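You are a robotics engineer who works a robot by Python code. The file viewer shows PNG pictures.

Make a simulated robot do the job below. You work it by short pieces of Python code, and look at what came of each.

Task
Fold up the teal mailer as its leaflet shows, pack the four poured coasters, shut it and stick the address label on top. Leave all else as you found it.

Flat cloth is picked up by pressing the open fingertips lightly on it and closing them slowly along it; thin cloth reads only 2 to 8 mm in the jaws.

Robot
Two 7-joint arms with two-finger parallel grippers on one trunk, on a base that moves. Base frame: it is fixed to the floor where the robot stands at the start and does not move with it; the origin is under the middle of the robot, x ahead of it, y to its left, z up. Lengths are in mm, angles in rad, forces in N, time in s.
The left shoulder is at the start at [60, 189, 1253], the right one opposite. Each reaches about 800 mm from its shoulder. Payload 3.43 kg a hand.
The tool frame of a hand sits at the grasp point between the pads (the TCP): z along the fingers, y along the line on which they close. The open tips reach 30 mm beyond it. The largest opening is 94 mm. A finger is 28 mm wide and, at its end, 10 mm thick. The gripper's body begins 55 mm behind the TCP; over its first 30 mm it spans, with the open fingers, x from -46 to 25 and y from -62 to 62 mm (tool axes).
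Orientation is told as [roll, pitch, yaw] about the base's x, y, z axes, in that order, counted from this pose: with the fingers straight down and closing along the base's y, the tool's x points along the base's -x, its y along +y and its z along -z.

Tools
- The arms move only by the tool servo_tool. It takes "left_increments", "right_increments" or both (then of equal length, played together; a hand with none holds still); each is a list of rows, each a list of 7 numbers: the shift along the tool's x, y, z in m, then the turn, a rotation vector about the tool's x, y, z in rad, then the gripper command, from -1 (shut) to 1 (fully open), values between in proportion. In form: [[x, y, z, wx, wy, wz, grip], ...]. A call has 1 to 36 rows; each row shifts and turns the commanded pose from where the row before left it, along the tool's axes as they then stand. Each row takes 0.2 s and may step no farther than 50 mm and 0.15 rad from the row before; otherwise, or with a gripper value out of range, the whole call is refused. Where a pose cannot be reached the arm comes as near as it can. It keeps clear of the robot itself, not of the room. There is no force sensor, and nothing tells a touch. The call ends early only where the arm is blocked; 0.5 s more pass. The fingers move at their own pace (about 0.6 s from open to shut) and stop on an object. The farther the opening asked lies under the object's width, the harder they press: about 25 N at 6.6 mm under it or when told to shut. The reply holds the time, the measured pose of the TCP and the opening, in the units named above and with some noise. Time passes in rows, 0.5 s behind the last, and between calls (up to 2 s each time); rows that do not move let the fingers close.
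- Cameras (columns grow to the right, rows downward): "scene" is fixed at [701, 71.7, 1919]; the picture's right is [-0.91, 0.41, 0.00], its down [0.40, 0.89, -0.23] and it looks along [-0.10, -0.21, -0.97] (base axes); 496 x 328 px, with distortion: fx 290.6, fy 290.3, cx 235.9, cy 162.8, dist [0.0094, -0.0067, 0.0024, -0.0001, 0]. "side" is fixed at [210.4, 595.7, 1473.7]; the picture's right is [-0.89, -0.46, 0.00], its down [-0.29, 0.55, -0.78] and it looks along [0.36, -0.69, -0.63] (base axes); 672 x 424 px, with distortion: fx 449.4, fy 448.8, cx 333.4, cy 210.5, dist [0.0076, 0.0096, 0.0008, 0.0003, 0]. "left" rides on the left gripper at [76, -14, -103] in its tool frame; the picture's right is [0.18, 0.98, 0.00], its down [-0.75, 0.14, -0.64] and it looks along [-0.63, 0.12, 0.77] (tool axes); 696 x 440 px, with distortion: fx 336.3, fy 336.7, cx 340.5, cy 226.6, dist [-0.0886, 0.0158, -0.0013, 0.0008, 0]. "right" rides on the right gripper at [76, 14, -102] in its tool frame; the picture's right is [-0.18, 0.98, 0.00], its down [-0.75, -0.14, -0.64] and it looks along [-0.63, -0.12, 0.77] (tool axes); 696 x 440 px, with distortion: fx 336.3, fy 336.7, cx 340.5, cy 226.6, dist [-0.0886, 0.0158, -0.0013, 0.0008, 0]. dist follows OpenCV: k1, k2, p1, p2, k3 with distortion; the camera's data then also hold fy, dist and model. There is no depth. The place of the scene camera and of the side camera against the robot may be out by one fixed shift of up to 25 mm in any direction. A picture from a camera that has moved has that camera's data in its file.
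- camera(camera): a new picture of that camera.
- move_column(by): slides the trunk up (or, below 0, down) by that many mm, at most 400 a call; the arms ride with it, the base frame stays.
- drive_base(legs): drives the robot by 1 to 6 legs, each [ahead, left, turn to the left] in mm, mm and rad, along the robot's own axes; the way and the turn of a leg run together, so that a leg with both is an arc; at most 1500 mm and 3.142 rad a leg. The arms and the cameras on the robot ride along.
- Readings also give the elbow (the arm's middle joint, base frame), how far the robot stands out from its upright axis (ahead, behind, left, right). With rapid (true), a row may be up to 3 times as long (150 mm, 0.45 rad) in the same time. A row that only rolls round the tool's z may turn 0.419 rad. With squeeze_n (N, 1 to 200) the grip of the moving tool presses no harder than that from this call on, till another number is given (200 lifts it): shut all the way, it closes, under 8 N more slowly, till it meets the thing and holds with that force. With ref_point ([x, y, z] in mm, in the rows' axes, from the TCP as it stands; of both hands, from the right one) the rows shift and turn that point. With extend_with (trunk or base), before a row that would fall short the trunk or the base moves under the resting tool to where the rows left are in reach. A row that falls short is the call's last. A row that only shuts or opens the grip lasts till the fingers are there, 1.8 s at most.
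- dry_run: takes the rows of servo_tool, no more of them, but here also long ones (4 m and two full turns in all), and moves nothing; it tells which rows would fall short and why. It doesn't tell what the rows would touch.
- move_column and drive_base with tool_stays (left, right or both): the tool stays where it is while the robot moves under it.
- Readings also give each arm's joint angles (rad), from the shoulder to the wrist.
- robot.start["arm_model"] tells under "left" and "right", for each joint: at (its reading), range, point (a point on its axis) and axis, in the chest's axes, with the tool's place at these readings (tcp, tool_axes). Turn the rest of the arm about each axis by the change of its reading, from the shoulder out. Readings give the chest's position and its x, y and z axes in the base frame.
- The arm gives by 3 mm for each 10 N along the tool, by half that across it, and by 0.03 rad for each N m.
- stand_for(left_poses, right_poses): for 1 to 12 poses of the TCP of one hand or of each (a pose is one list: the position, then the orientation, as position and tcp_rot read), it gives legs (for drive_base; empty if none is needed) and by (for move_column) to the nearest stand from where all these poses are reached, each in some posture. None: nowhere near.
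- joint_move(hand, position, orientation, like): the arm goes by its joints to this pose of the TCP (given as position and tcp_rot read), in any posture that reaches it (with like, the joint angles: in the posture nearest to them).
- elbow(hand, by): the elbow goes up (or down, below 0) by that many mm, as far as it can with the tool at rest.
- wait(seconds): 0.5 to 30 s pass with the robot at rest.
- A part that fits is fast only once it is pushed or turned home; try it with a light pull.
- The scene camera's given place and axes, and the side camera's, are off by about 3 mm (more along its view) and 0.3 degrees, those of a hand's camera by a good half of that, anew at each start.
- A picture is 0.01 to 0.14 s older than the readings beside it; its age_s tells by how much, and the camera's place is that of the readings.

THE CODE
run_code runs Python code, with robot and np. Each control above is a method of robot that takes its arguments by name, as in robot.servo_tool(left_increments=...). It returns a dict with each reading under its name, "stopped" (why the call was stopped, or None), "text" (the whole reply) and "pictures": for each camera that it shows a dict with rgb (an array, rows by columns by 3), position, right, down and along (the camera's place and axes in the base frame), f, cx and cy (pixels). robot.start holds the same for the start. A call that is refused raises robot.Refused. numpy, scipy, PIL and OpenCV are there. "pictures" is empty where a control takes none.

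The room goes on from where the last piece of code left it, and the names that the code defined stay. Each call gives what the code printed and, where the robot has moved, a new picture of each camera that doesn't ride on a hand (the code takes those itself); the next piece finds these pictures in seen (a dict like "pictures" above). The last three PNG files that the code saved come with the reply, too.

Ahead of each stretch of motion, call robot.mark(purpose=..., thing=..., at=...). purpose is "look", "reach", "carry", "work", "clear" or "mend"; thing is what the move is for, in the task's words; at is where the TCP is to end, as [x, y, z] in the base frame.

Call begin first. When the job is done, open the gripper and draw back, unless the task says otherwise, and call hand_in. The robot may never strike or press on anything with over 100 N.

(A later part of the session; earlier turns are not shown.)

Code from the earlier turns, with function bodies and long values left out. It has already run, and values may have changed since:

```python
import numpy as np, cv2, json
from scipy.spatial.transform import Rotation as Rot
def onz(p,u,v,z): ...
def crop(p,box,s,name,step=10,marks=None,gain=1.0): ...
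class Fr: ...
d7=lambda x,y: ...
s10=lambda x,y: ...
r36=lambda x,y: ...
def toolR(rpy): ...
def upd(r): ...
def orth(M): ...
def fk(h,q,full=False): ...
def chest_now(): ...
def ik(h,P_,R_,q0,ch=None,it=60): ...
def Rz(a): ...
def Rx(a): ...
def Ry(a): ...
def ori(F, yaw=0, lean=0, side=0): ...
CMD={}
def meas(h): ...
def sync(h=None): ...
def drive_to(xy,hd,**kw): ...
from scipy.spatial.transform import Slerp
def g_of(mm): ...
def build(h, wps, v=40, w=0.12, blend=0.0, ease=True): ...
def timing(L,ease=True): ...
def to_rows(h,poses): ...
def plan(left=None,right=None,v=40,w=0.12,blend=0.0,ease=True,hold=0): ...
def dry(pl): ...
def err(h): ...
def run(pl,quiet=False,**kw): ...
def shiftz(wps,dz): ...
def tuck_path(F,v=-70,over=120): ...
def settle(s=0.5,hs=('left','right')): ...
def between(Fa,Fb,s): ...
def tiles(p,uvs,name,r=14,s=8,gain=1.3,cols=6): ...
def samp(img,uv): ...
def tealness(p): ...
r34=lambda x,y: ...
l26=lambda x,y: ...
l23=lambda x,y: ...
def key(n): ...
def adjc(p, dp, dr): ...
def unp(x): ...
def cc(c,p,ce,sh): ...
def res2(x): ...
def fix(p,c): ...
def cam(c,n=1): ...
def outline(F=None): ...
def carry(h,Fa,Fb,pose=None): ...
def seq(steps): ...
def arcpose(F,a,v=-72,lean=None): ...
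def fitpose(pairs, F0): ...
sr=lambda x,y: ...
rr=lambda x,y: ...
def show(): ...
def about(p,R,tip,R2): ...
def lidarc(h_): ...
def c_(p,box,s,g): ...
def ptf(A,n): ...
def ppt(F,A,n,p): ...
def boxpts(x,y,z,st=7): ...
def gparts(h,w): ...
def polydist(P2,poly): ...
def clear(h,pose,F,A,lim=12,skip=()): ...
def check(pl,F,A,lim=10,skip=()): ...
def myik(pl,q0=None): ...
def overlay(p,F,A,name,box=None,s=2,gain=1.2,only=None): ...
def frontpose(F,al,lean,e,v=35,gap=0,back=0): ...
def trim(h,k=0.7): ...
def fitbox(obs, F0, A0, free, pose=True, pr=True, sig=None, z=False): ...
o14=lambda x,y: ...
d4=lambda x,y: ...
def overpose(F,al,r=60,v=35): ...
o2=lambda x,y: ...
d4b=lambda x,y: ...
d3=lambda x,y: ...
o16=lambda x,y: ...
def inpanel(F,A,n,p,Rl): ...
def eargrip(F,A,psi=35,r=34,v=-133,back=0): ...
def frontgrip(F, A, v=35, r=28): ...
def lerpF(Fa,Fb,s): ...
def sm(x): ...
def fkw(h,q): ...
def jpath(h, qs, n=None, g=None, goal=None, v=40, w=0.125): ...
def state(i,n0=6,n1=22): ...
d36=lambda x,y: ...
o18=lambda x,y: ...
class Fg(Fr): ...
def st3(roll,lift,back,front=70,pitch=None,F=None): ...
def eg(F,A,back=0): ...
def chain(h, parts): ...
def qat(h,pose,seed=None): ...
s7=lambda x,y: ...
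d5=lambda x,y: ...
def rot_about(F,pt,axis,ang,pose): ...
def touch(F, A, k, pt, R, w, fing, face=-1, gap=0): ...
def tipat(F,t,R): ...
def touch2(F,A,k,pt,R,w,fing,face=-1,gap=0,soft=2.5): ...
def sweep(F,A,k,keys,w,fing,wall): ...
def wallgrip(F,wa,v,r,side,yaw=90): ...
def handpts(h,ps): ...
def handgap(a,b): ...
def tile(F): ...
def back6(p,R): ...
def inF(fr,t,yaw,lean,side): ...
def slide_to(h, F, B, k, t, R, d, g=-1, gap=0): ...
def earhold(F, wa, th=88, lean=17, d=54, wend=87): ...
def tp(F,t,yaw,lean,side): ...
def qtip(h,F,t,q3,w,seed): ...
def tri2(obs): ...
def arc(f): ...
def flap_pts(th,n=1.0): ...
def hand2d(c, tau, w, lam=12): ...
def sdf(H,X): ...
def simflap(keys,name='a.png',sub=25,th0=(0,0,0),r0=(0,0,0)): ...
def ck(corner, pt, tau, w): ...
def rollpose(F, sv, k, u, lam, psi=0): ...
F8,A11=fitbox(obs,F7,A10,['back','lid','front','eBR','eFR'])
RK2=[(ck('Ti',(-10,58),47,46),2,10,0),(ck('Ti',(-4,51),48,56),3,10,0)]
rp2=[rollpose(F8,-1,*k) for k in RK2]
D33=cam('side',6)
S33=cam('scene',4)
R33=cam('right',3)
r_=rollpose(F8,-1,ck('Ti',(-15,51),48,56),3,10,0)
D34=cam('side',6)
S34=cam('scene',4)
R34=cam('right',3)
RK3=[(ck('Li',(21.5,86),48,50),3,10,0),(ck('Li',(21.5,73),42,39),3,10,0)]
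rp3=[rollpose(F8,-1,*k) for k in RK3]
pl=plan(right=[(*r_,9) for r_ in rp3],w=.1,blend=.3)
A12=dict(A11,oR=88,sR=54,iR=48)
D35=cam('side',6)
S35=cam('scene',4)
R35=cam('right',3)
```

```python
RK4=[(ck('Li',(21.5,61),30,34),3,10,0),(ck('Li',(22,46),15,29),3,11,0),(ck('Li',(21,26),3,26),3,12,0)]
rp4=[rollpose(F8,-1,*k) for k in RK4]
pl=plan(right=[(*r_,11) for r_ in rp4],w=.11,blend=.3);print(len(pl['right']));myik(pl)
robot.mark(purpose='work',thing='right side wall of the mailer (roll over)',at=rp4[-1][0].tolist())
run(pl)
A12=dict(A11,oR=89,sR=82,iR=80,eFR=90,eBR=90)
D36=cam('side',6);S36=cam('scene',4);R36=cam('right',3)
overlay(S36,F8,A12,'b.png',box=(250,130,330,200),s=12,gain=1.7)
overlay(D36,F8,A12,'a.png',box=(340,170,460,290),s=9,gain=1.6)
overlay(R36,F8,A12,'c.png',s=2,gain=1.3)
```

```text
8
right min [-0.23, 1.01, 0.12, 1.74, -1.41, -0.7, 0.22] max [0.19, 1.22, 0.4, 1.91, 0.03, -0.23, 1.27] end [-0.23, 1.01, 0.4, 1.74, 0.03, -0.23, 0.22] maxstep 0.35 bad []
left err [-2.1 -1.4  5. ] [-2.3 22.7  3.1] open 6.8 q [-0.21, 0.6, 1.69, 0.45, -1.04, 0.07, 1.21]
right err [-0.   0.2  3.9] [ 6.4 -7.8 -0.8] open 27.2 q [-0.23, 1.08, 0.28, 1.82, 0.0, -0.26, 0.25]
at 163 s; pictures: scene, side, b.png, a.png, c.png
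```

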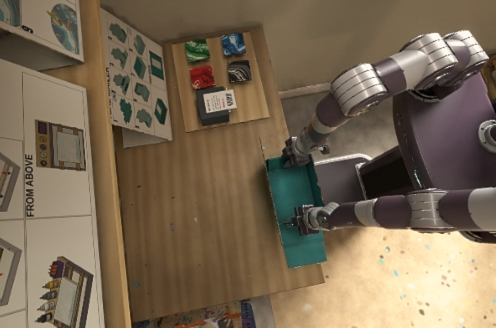

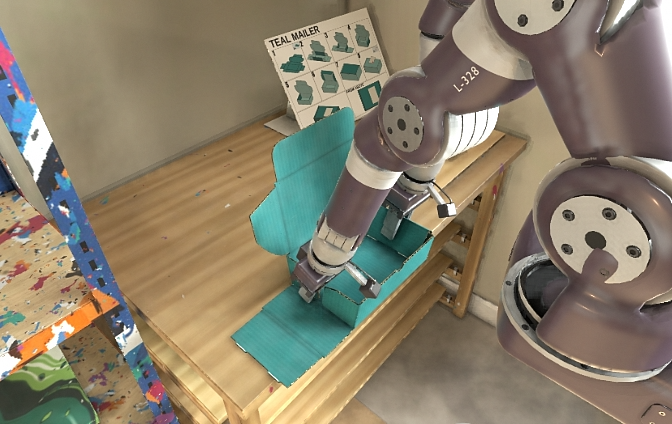

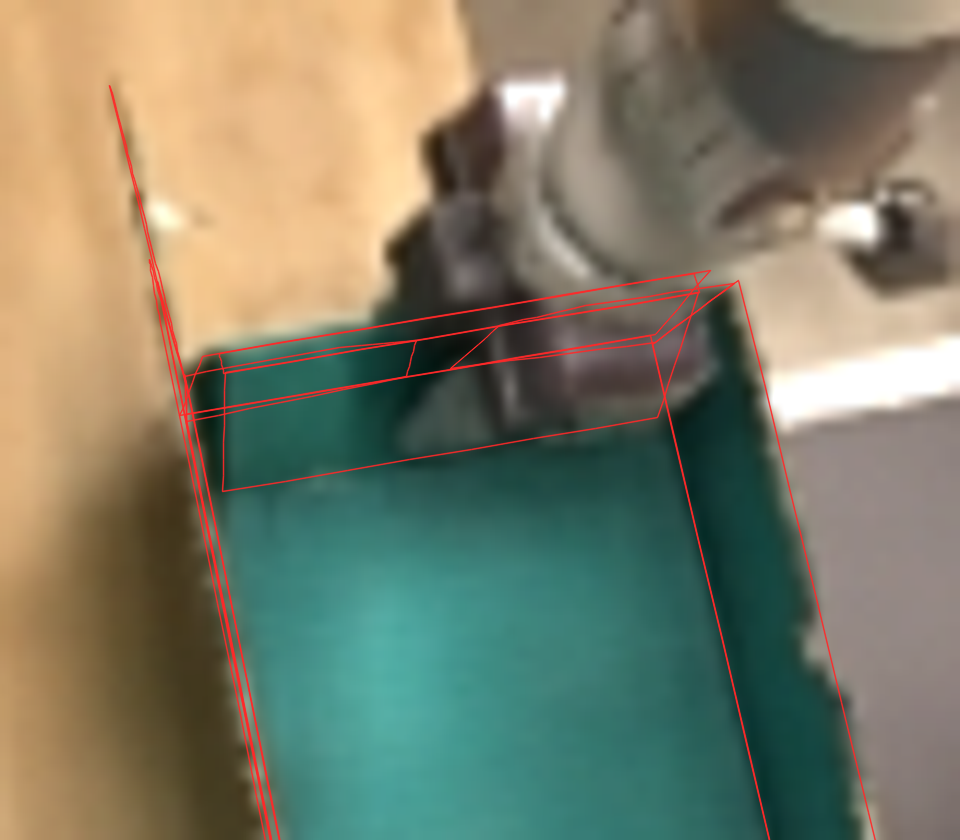

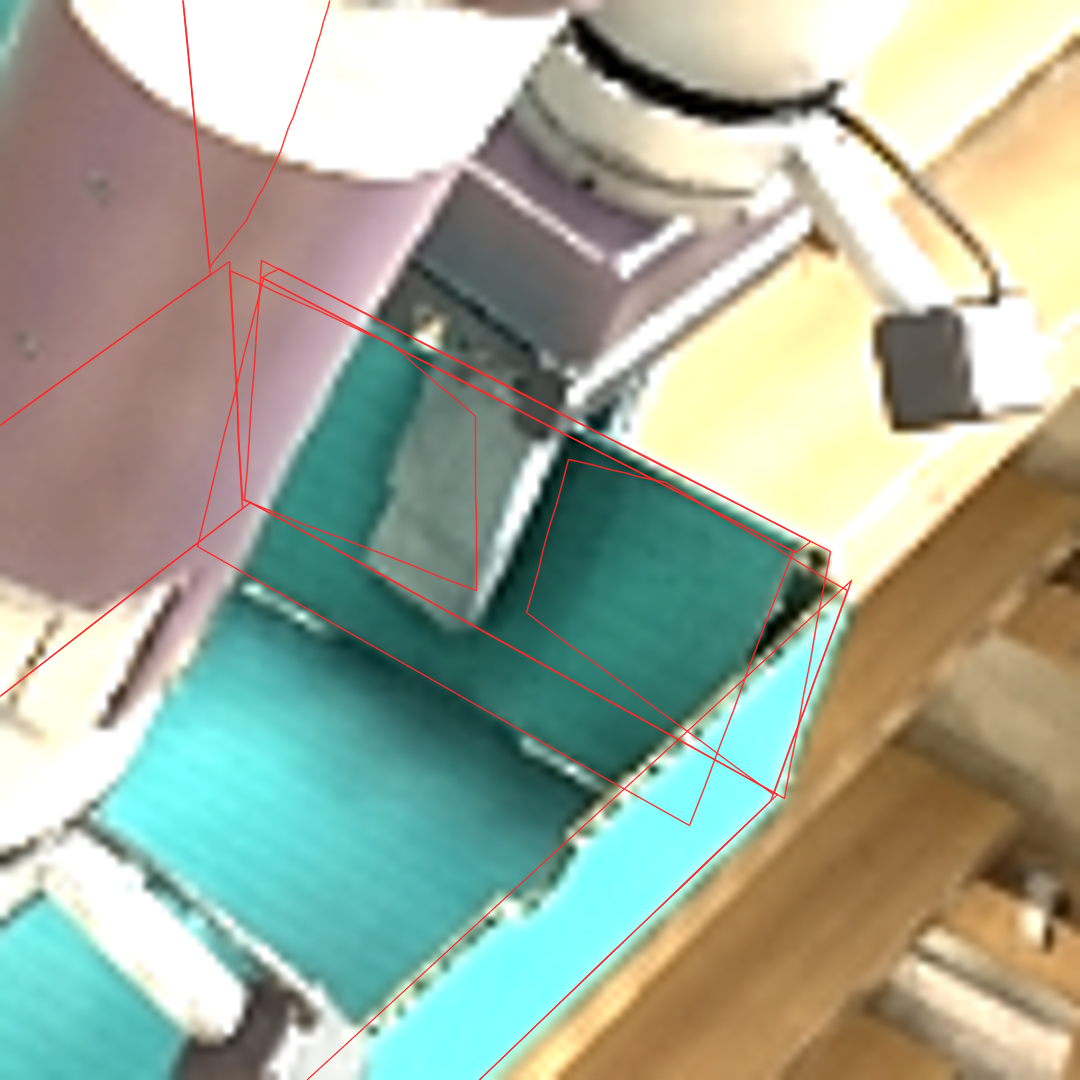

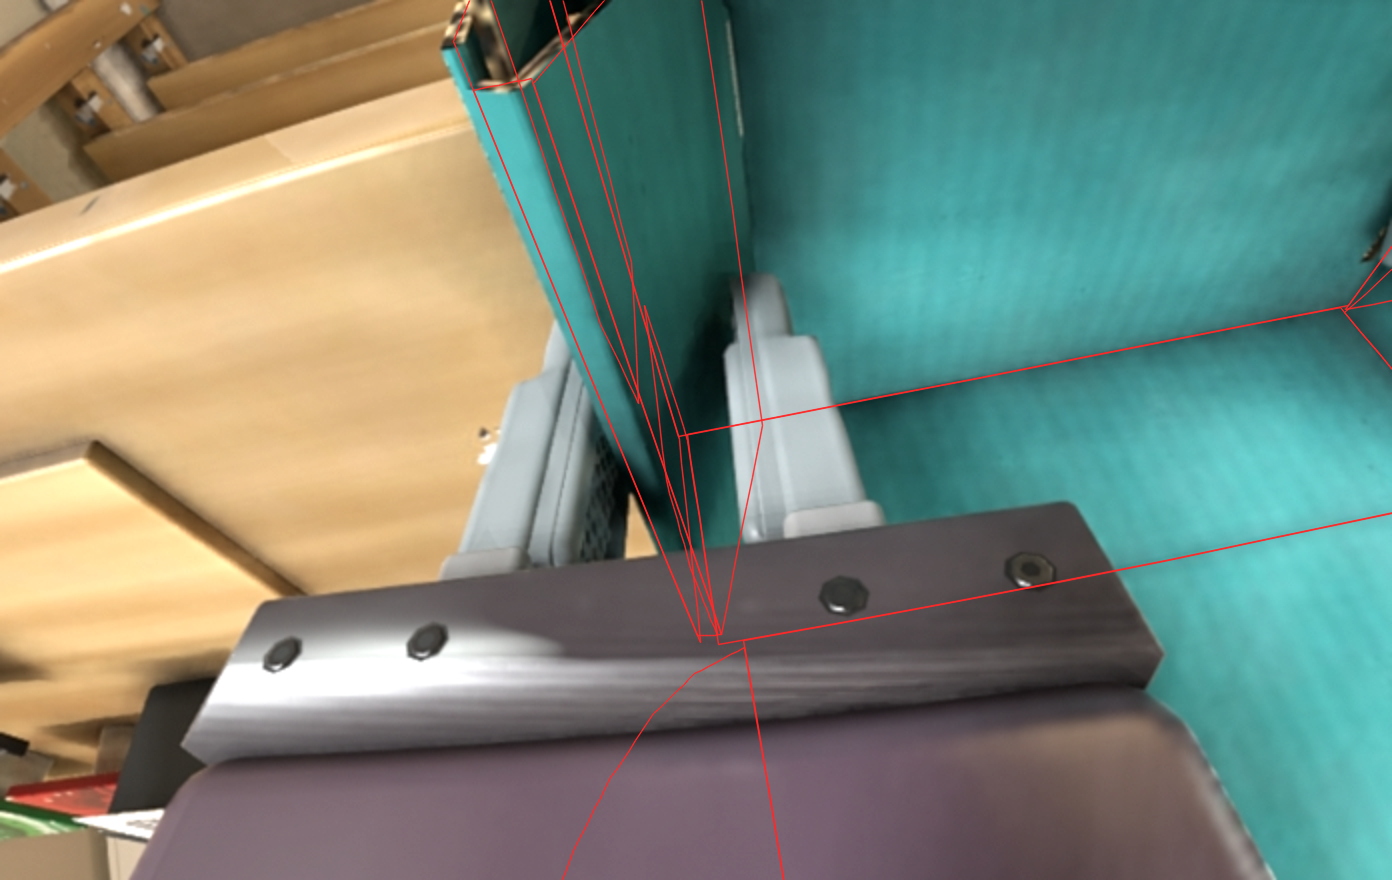

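```python
RK5=[((3.5,17,0,21),3,12,0),((0,11,-3,15),3,12,0),((-1.5,7,-4.5,11),3,12,0)]
rp5=[rollpose(F8,-1,*k) for k in RK5]
pl={'right':rp5+[rp5[-1]]}
print(clear('right',rp5[-1],F8,dict(A11,oR=90,sR=90,iR=90,eFR=90,eBR=90),12))
robot.mark(purpose='work',thing='right side wall of the mailer (press the tabs into their slots)',at=rp5[-1][0].tolist())
r=run(pl);print(r['text'])
A12=dict(A11,oR=90,sR=90,iR=90,eFR=90,eBR=90)
D37=cam('side',6);S37=cam('scene',4);R37=cam('right',4)
overlay(D37,F8,A12,'a.png',box=(340,170,460,290),s=9,gain=1.6,only=['floor','front'])
overlay(R37,F8,A12,'c.png',s=2,gain=1.5,only=['floor','front'])
```

```text
{'f+/floor': 5.8, 'f+/eFR': 1.7, 'f+/eBR': 1.4, 'f+/oR': 4.0, 'f+/sR': 1.9, 'f+/iR': -0.9, 'f+/table': 7.7, 'f-/floor': 10.0, 'f-/eFR': 3.4, 'f-/eBR': 5.1, 'f-/oR': 0.0, 'f-/sR': 0.8, 'f-/iR': 8.3, 'f-/table': 9.3}
left err [-2.6 -1.7  5. ] [-2.3 22.7  3.1] open 6.8 q [-0.21, 0.61, 1.69, 0.44, -1.04, 0.07, 1.21]
right err [1.7 0.3 8.9] [25.6 -7.6 -0.7] open 20.0 q [-0.28, 1.16, 0.22, 1.79, 0.48, -0.25, -0.2]
t: 163.9
left_position: [498.5, 128.4, 835.2]
left_tcp_rot: [0.0, -0.37, -0.268]
left_opening: 6.8
left_joint angles: [-0.208, 0.606, 1.693, 0.443, -1.038, 0.068, 1.208]
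left_elbow: [307.2, 211.9, 1259.7]
right_position: [419.3, -88.0, 850.0]
right_tcp_rot: [-0.053, -0.21, -0.245]
right_opening: 20.0
right_joint angles: [-0.279, 1.157, 0.225, 1.794, 0.483, -0.246, -0.195]
right_elbow: [354.5, -61.4, 1319.2]
right joints allow a turn about the tool's z of: [5.411, -2.793]
trunk travel left (down, up): [-825.0, 165.0]
robot x, y, heading: [38.3, 127.3, -0.241]
stands out: [474.0, 244.0, 259.0, 277.0]
chest position: [33.1, 118.5, 1263.2]
chest axes: [[0.9711, -0.2388, 0.0005], [0.2387, 0.9711, 0.0062], [-0.0019, -0.0059, 1.0]]
at 165 s; pictures: scene, side, a.png, c.png
```

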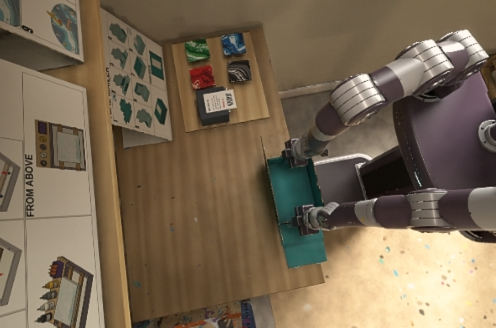

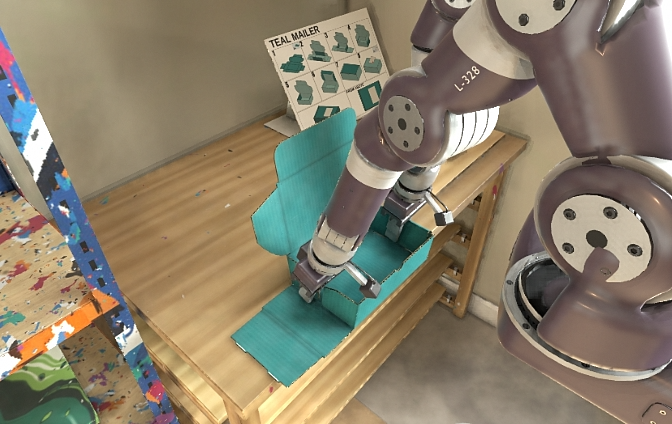

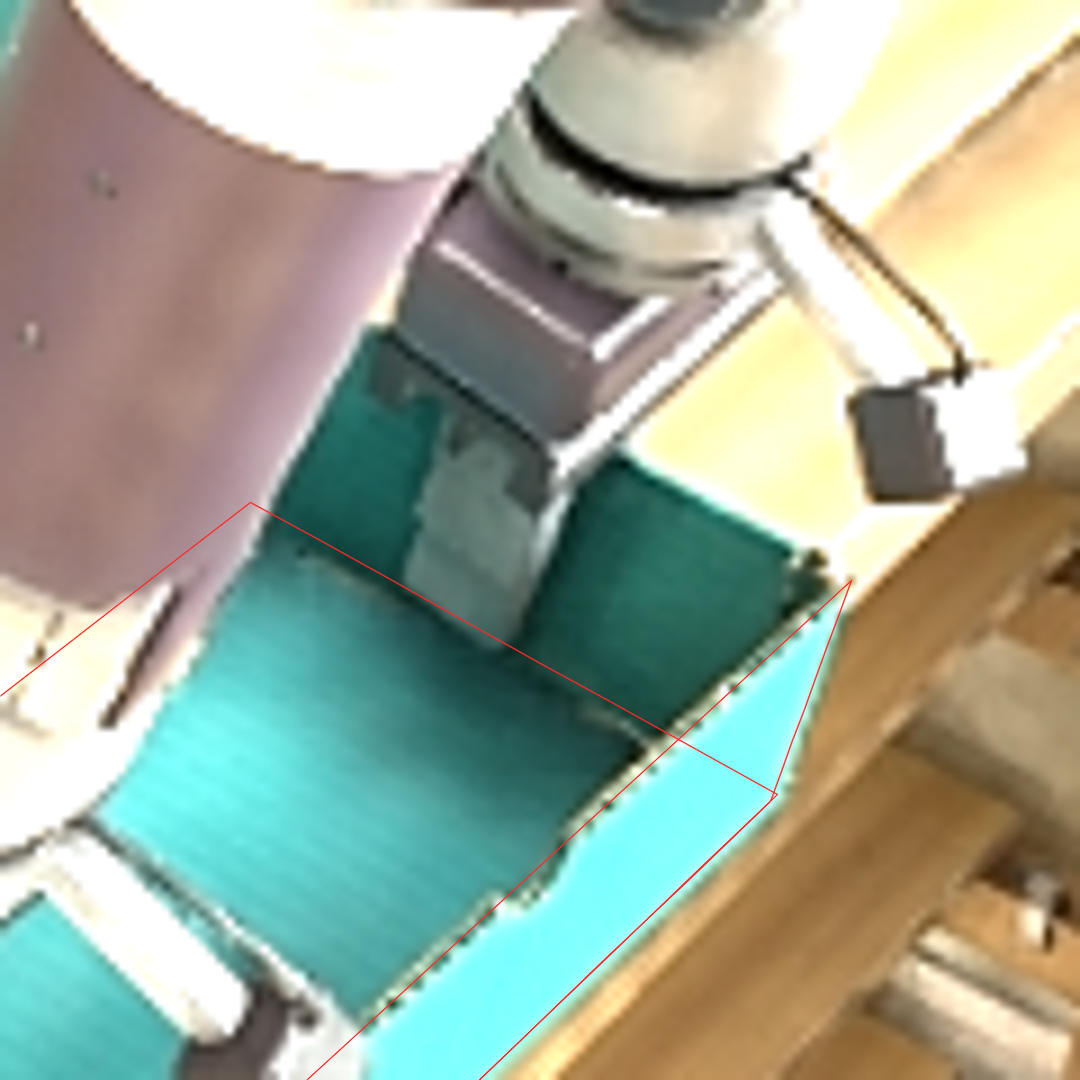

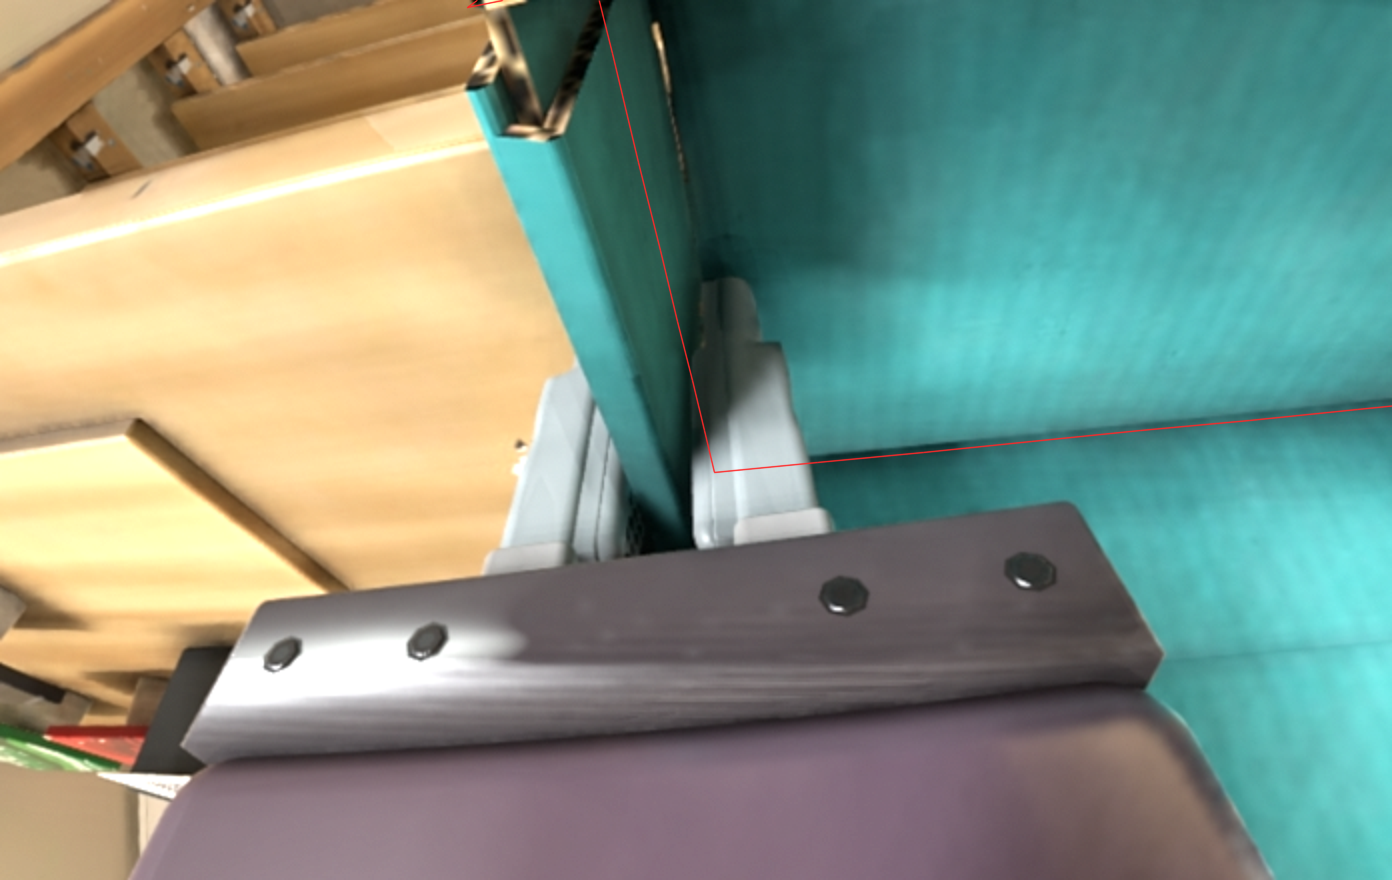

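```python
crop(R37,(220,0,400,160),6.5,'a.png',gain=2.0)
for uv in[(328,12),(335,50),(343,88)]: print(F8.l(onz(R37,*uv,F8.c[2])))
p,R=meas('right');print('tip',F8.l(p+R[:,2]*29.5),'tau',np.degrees(np.arctan2((F8.R.T@R)[1,2],-(F8.R.T@R)[2,2])),'cam',F8.l(R37['position']))
def onu(p_,uv,F,u):
    o=F.l(p_['position']);d=F.l(onz(p_,*uv,700))-o;return o+d*(u-o[0])/d[0]
for uv in[(235,45),(243,43),(249,66),(277,69),(283,64),(300,5)]: print(uv,onu(R37,uv,F8,-78 if uv[1]<50 and uv[0]<250 else -72.7))
```

```text
[ -57.8 -107.9    0. ]
[ -44.  -108.1    0. ]
[ -27.8 -107.8    0. ]
tip [   4.5 -116.8   18.8] tau -2.979174019233587 cam [-100.8  -93.5  130.1]
(235, 45) [ -78.  -118.2   68. ]
(243, 43) [ -78.  -116.7   67.8]
(249, 66) [ -72.7 -118.1   65.7]
(277, 69) [ -72.7 -111.7   69.3]
(283, 64) [ -72.7 -110.7   67.7]
(300, 5) [ -72.7 -110.5   36.2]
at 165 s; pictures: a.png
```

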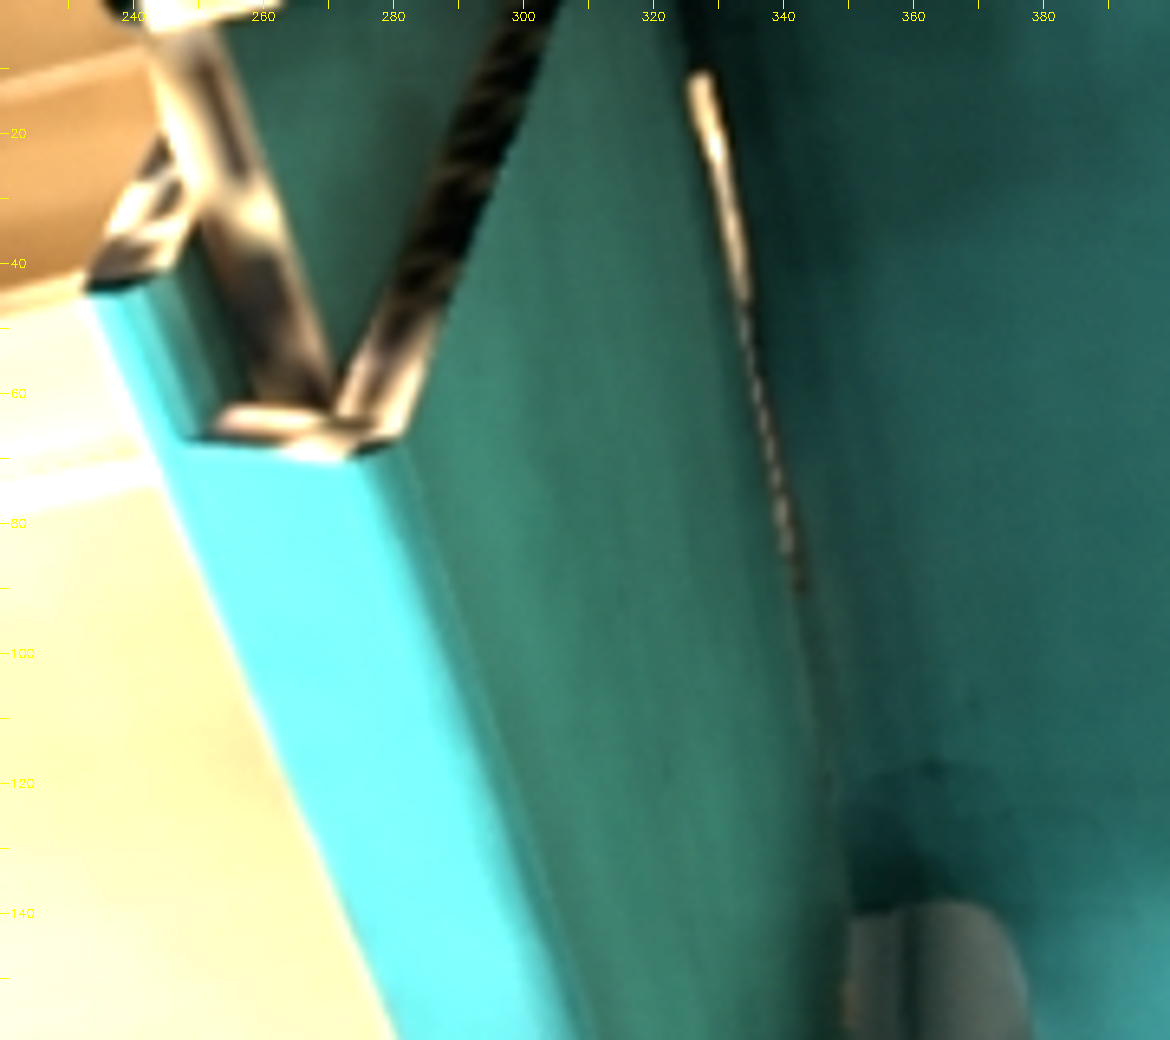

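```python
r_=rollpose(F8,-1,(3.2,16,0,32),3,12,0)
robot.mark(purpose='work',thing='right side wall of the mailer (check that the tabs hold)',at=r_[0].tolist())
r=run({'right':[(CMD['right'][0]*.5+r_[0]*.5,Slerp([0,1],Rot.from_matrix([CMD['right'][1],r_[1]]))(.5).as_matrix(),g_of(32)),r_]})
D38=cam('side',6);S38=cam('scene',4);R38=cam('right',4)
overlay(D38,F8,A12,'a.png',box=(340,170,460,290),s=9,gain=1.6,only=['floor','front'])
overlay(R38,F8,A12,'c.png',s=2,gain=1.5,only=['floor','front','iR','oR'])
```

```text
left err [-2.2 -1.4  5.2] [-0.6 28.5  1.1] open 6.8 q [-0.21, 0.6, 1.68, 0.46, -1.04, 0.07, 1.2]
right err [-2.8  1.7  0.6] [2.5 1.9 1.7] open 31.7 q [-0.25, 1.12, 0.29, 1.78, 0.24, -0.25, 0.03]
at 166 s; pictures: scene, side, a.png, c.png
```

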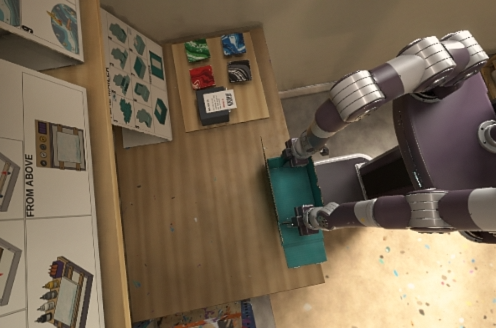

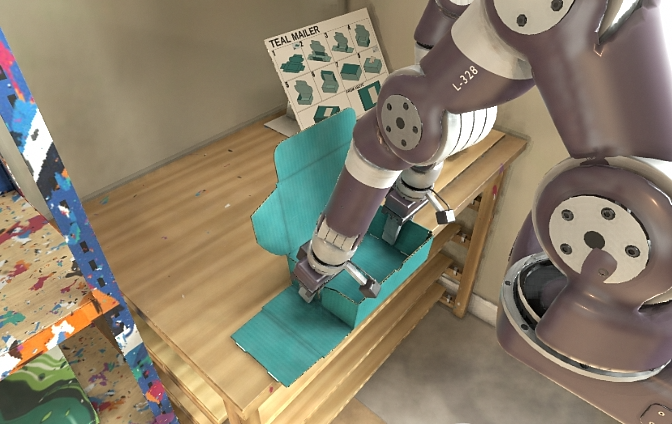

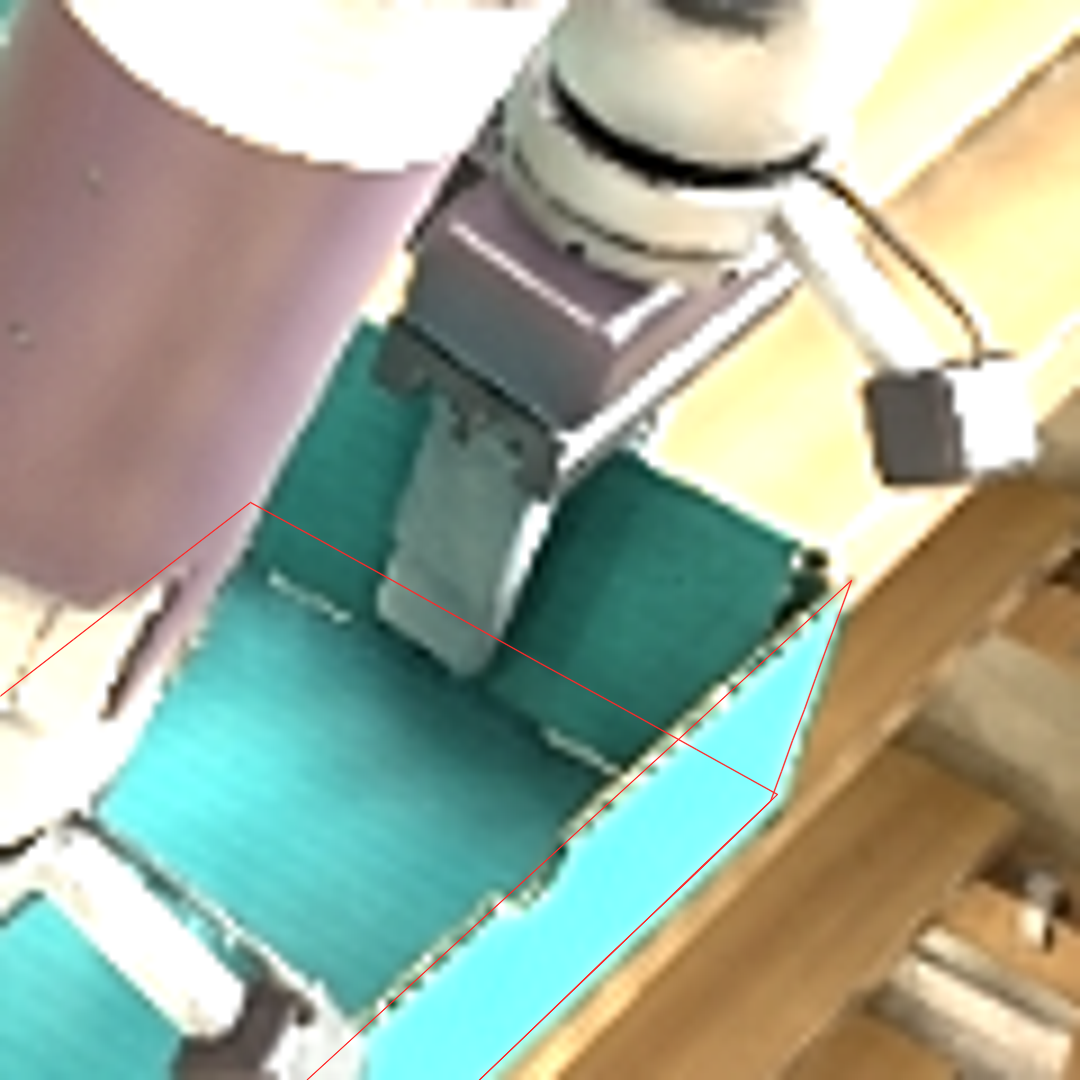

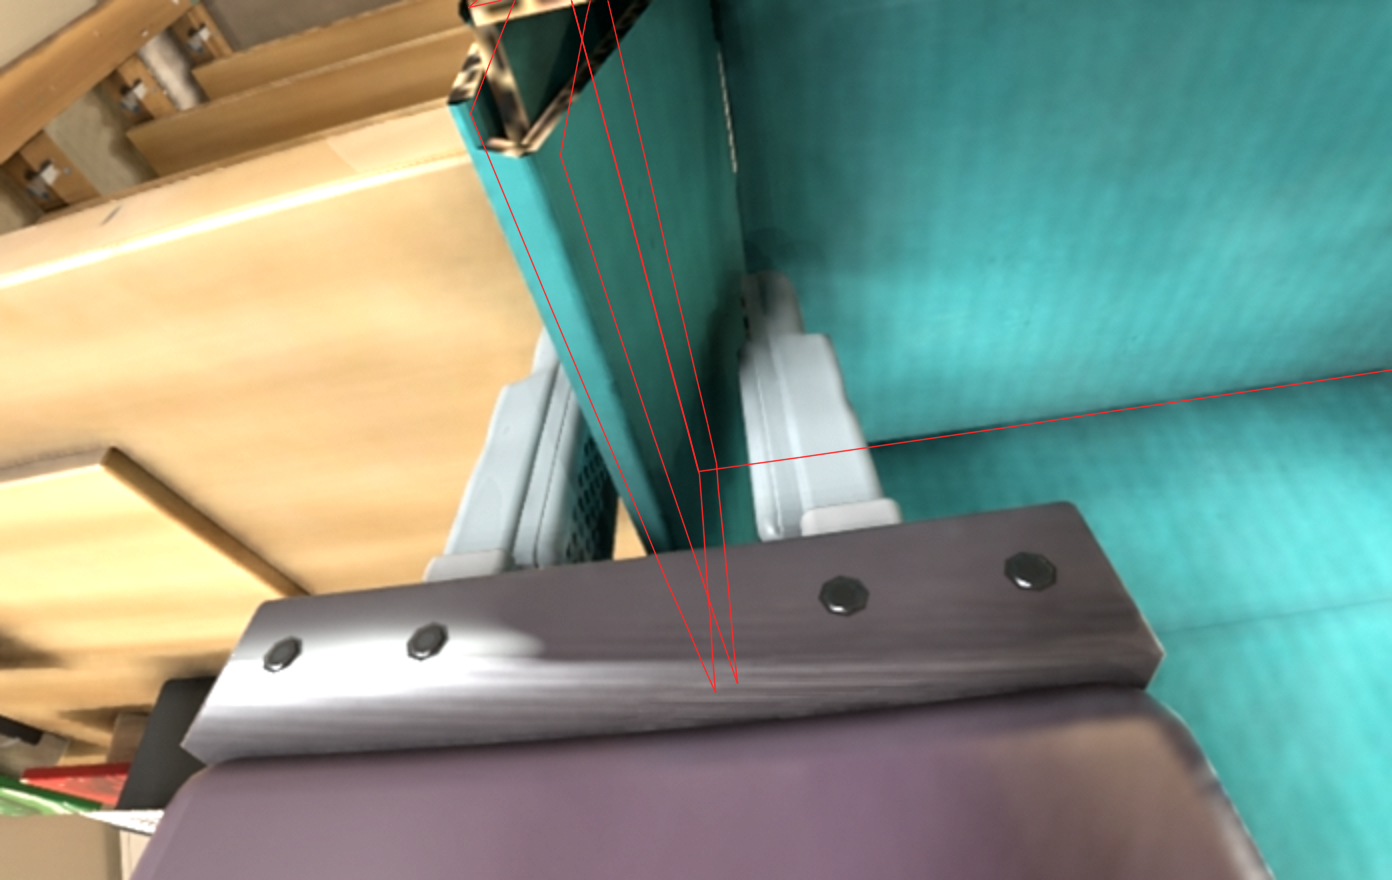

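```python
RK6=[((3,17,-1,26),18,22,0),((0,15,-4,18),33,31,0),((-.3,9,-4,18),33,31,0),((-.6,4,-4,18),33,31,0),((-.8,0,-4,18),33,31,0)]
rp6=[rollpose(F8,-1,*k) for k in RK6]
ps=chain('right',[lambda:plan(right=[(*r_,14) for r_ in rp6[:2]],w=.11)['right'],lambda:rp6[2:]])
pl={'right':ps};myik(pl)
for ps_ in ps: print(F8.l(ps_[0]+ps_[1][:,2]*29.5),F8.l(ps_[0]+ps_[1]@[25,0,-55]),clear('right',ps_,F8,A12,9,skip=('iR','oR','eFR','eBR')),handgap((*meas('left'),-1),ps_))
robot.mark(purpose='work',thing='right side wall of the mailer (press the tabs into their slots)',at=rp6[-1][0].tolist())
r=run(pl)
p,R=meas('right');print('tip',F8.l(p+R[:,2]*29.5),'palm edge',F8.l(p+R@[25,0,-55]))
D39=cam('side',6);S39=cam('scene',4);R39=cam('right',4)
crop(D39,(340,170,460,290),9,'a.png',gain=1.6)
crop(R39,(150,0,550,330),3,'c.png',gain=1.7)
```

```text
right min [-0.32, 1.11, 0.3, 1.75, 0.25, -0.71, -0.03] max [-0.25, 1.2, 0.37, 1.8, 0.36, -0.31, 0.02] end [-0.32, 1.2, 0.37, 1.75, 0.36, -0.71, -0.02] maxstep 0.12 bad []
[   6.7 -113.8   19.6] [ -38.6 -113.5   95.2] {} 103.8
[  14.  -113.9   21.3] [ -37.5 -113.    92.7] {} 102.9
[  21.4 -114.5   22.2] [ -35.8 -112.6   89.1] {'f+/sR': 8.7, 'f-/sR': 7.2} 101.8
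[  29.2 -115.8   22.1] [ -33.3 -112.4   84.2] {'f+/sR': 6.7, 'f-/sR': 5.1} 100.3
[  33.  -116.5   22.2] [ -31.9 -112.3   81.6] {'f+/sR': 5.7, 'f-/sR': 4.0, 'body/sR': 6.5} 99.5
[  33.  -116.8   16.2] [ -31.9 -112.6   75.6] {'f+/floor': 7.7, 'f+/sR': 5.9, 'f-/sR': 3.9, 'body/sR': 0.5, 'cam/front': 4.1} 99.5
[  33.  -117.1   11.2] [ -31.9 -112.9   70.6] {'f+/floor': 2.7, 'f+/sR': 5.9, 'f+/table': 4.6, 'f-/sR': 3.8, 'f-/table': 6.5, 'body/sR': -0.6, 'cam/front': -0.1} 99.6
[  33.  -117.3    7.2] [ -31.9 -113.1   66.6] {'f+/floor': -0.8, 'f+/sR': 6.0, 'f+/table': 0.6, 'f-/floor': 9.0, 'f-/sR': 3.7, 'f-/table': 2.5, 'body/sR': 0.0, 'cam/front': 0.4} 99.6
left err [-1.6 -1.4  5. ] [-2.9 23.9  5.7] open 6.8 q [-0.21, 0.61, 1.69, 0.44, -1.04, 0.07, 1.21]
right err [-1.6  0.8  6.4] [12.3 14.3  5.7] open 17.7 q [-0.31, 1.17, 0.38, 1.76, 0.34, -0.69, -0.02]
tip [  30.8 -116.7   13.3] palm edge [ -33.1 -113.4   73.8]
at 168 s; pictures: scene, side, a.png, c.png
```

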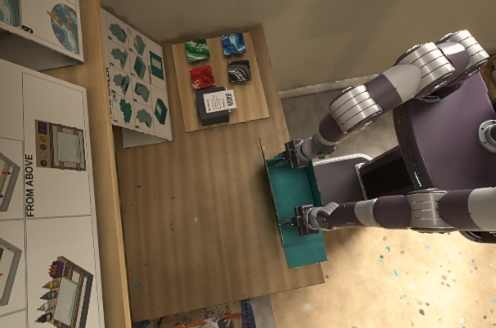

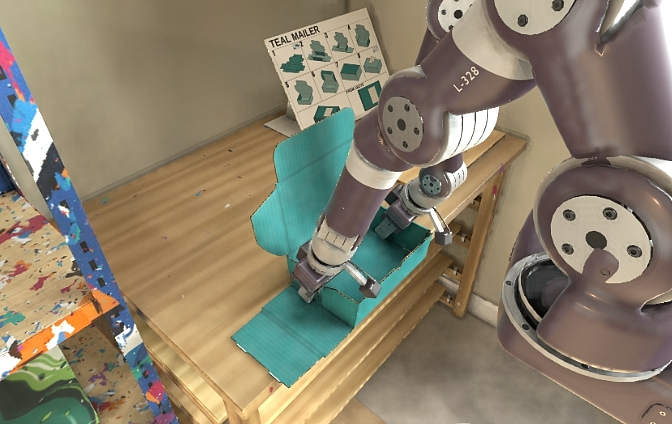

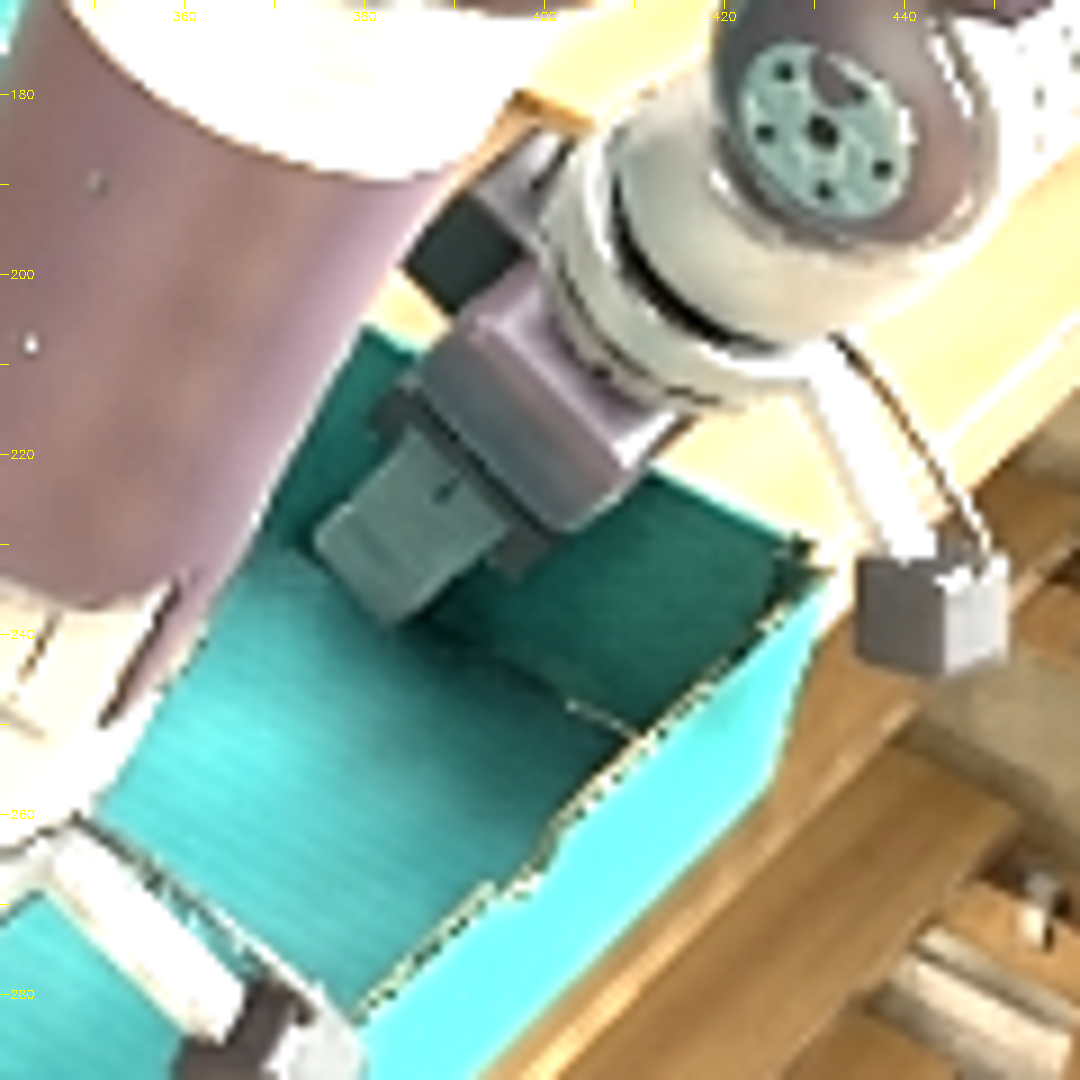

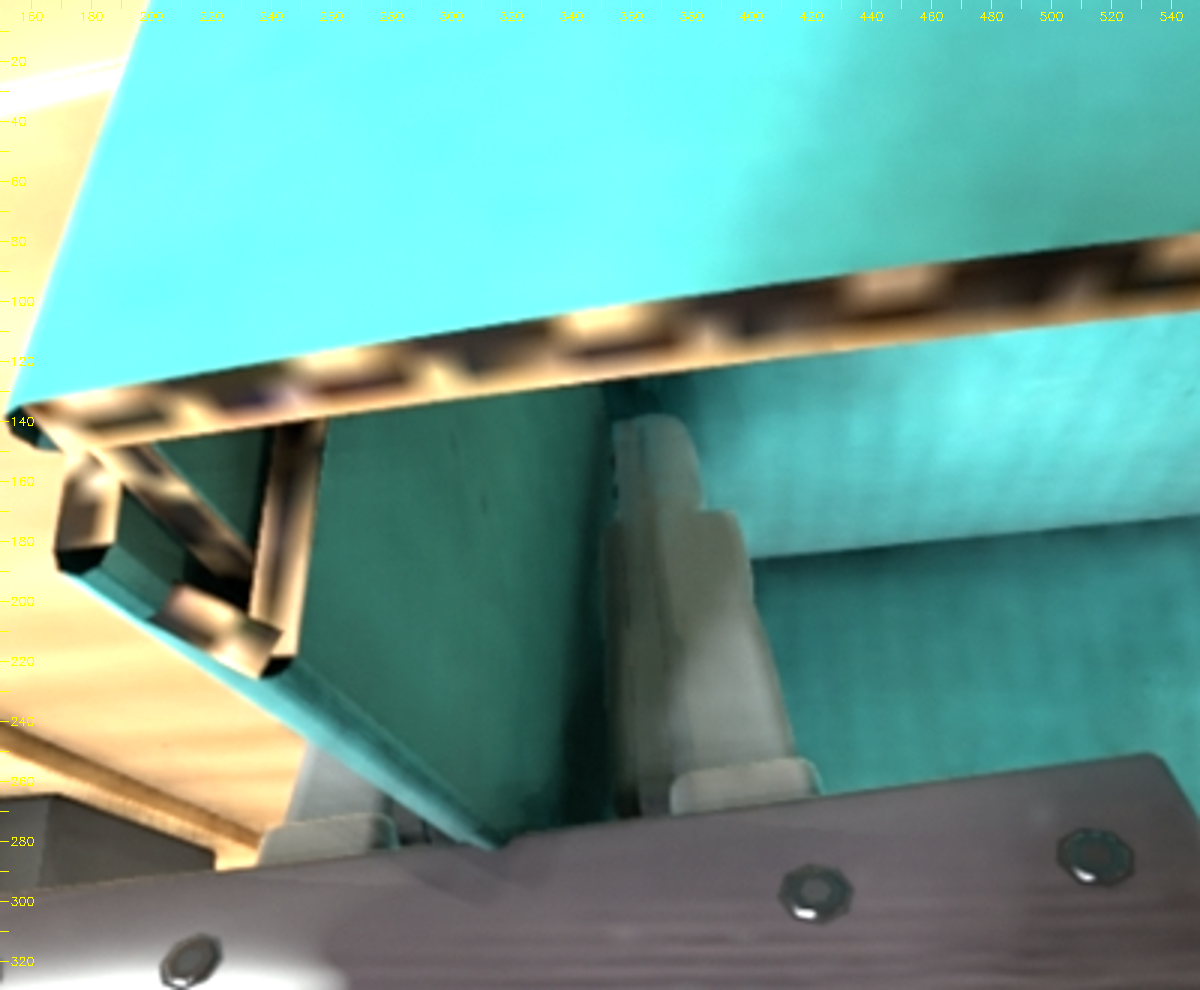

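```python
RK7=[((-.8,0,-4,13.5),33,31,0),((-1,-3,-4,13.5),33,31,0),((-1.2,-5,-4,13.5),33,31,0)]
rp7=[rollpose(F8,-1,*k) for k in RK7]
r=run({'right':rp7})
p,R=meas('right');print('tip',F8.l(p+R[:,2]*29.5),'palm edge',F8.l(p+R@[25,0,-55]))
D40=cam('side',8);S40=cam('scene',4);R40=cam('right',4)
crop(D40,(360,200,450,270),12,'a.png',gain=1.6)
crop(R40,(150,0,550,330),3,'c.png',gain=1.7)
```

```text
left err [-1.9 -1.2  5. ] [-2.7 24.8  5.7] open 6.7 q [-0.21, 0.61, 1.68, 0.45, -1.03, 0.07, 1.21]
right err [-3.7  0.  11.9] [15.5 16.6 -2.8] open 15.9 q [-0.31, 1.18, 0.38, 1.75, 0.35, -0.68, -0.02]
tip [  28.9 -118.4   13.8] palm edge [ -34.9 -114.7   74.5]
at 169 s; pictures: scene, side, a.png, c.png
```

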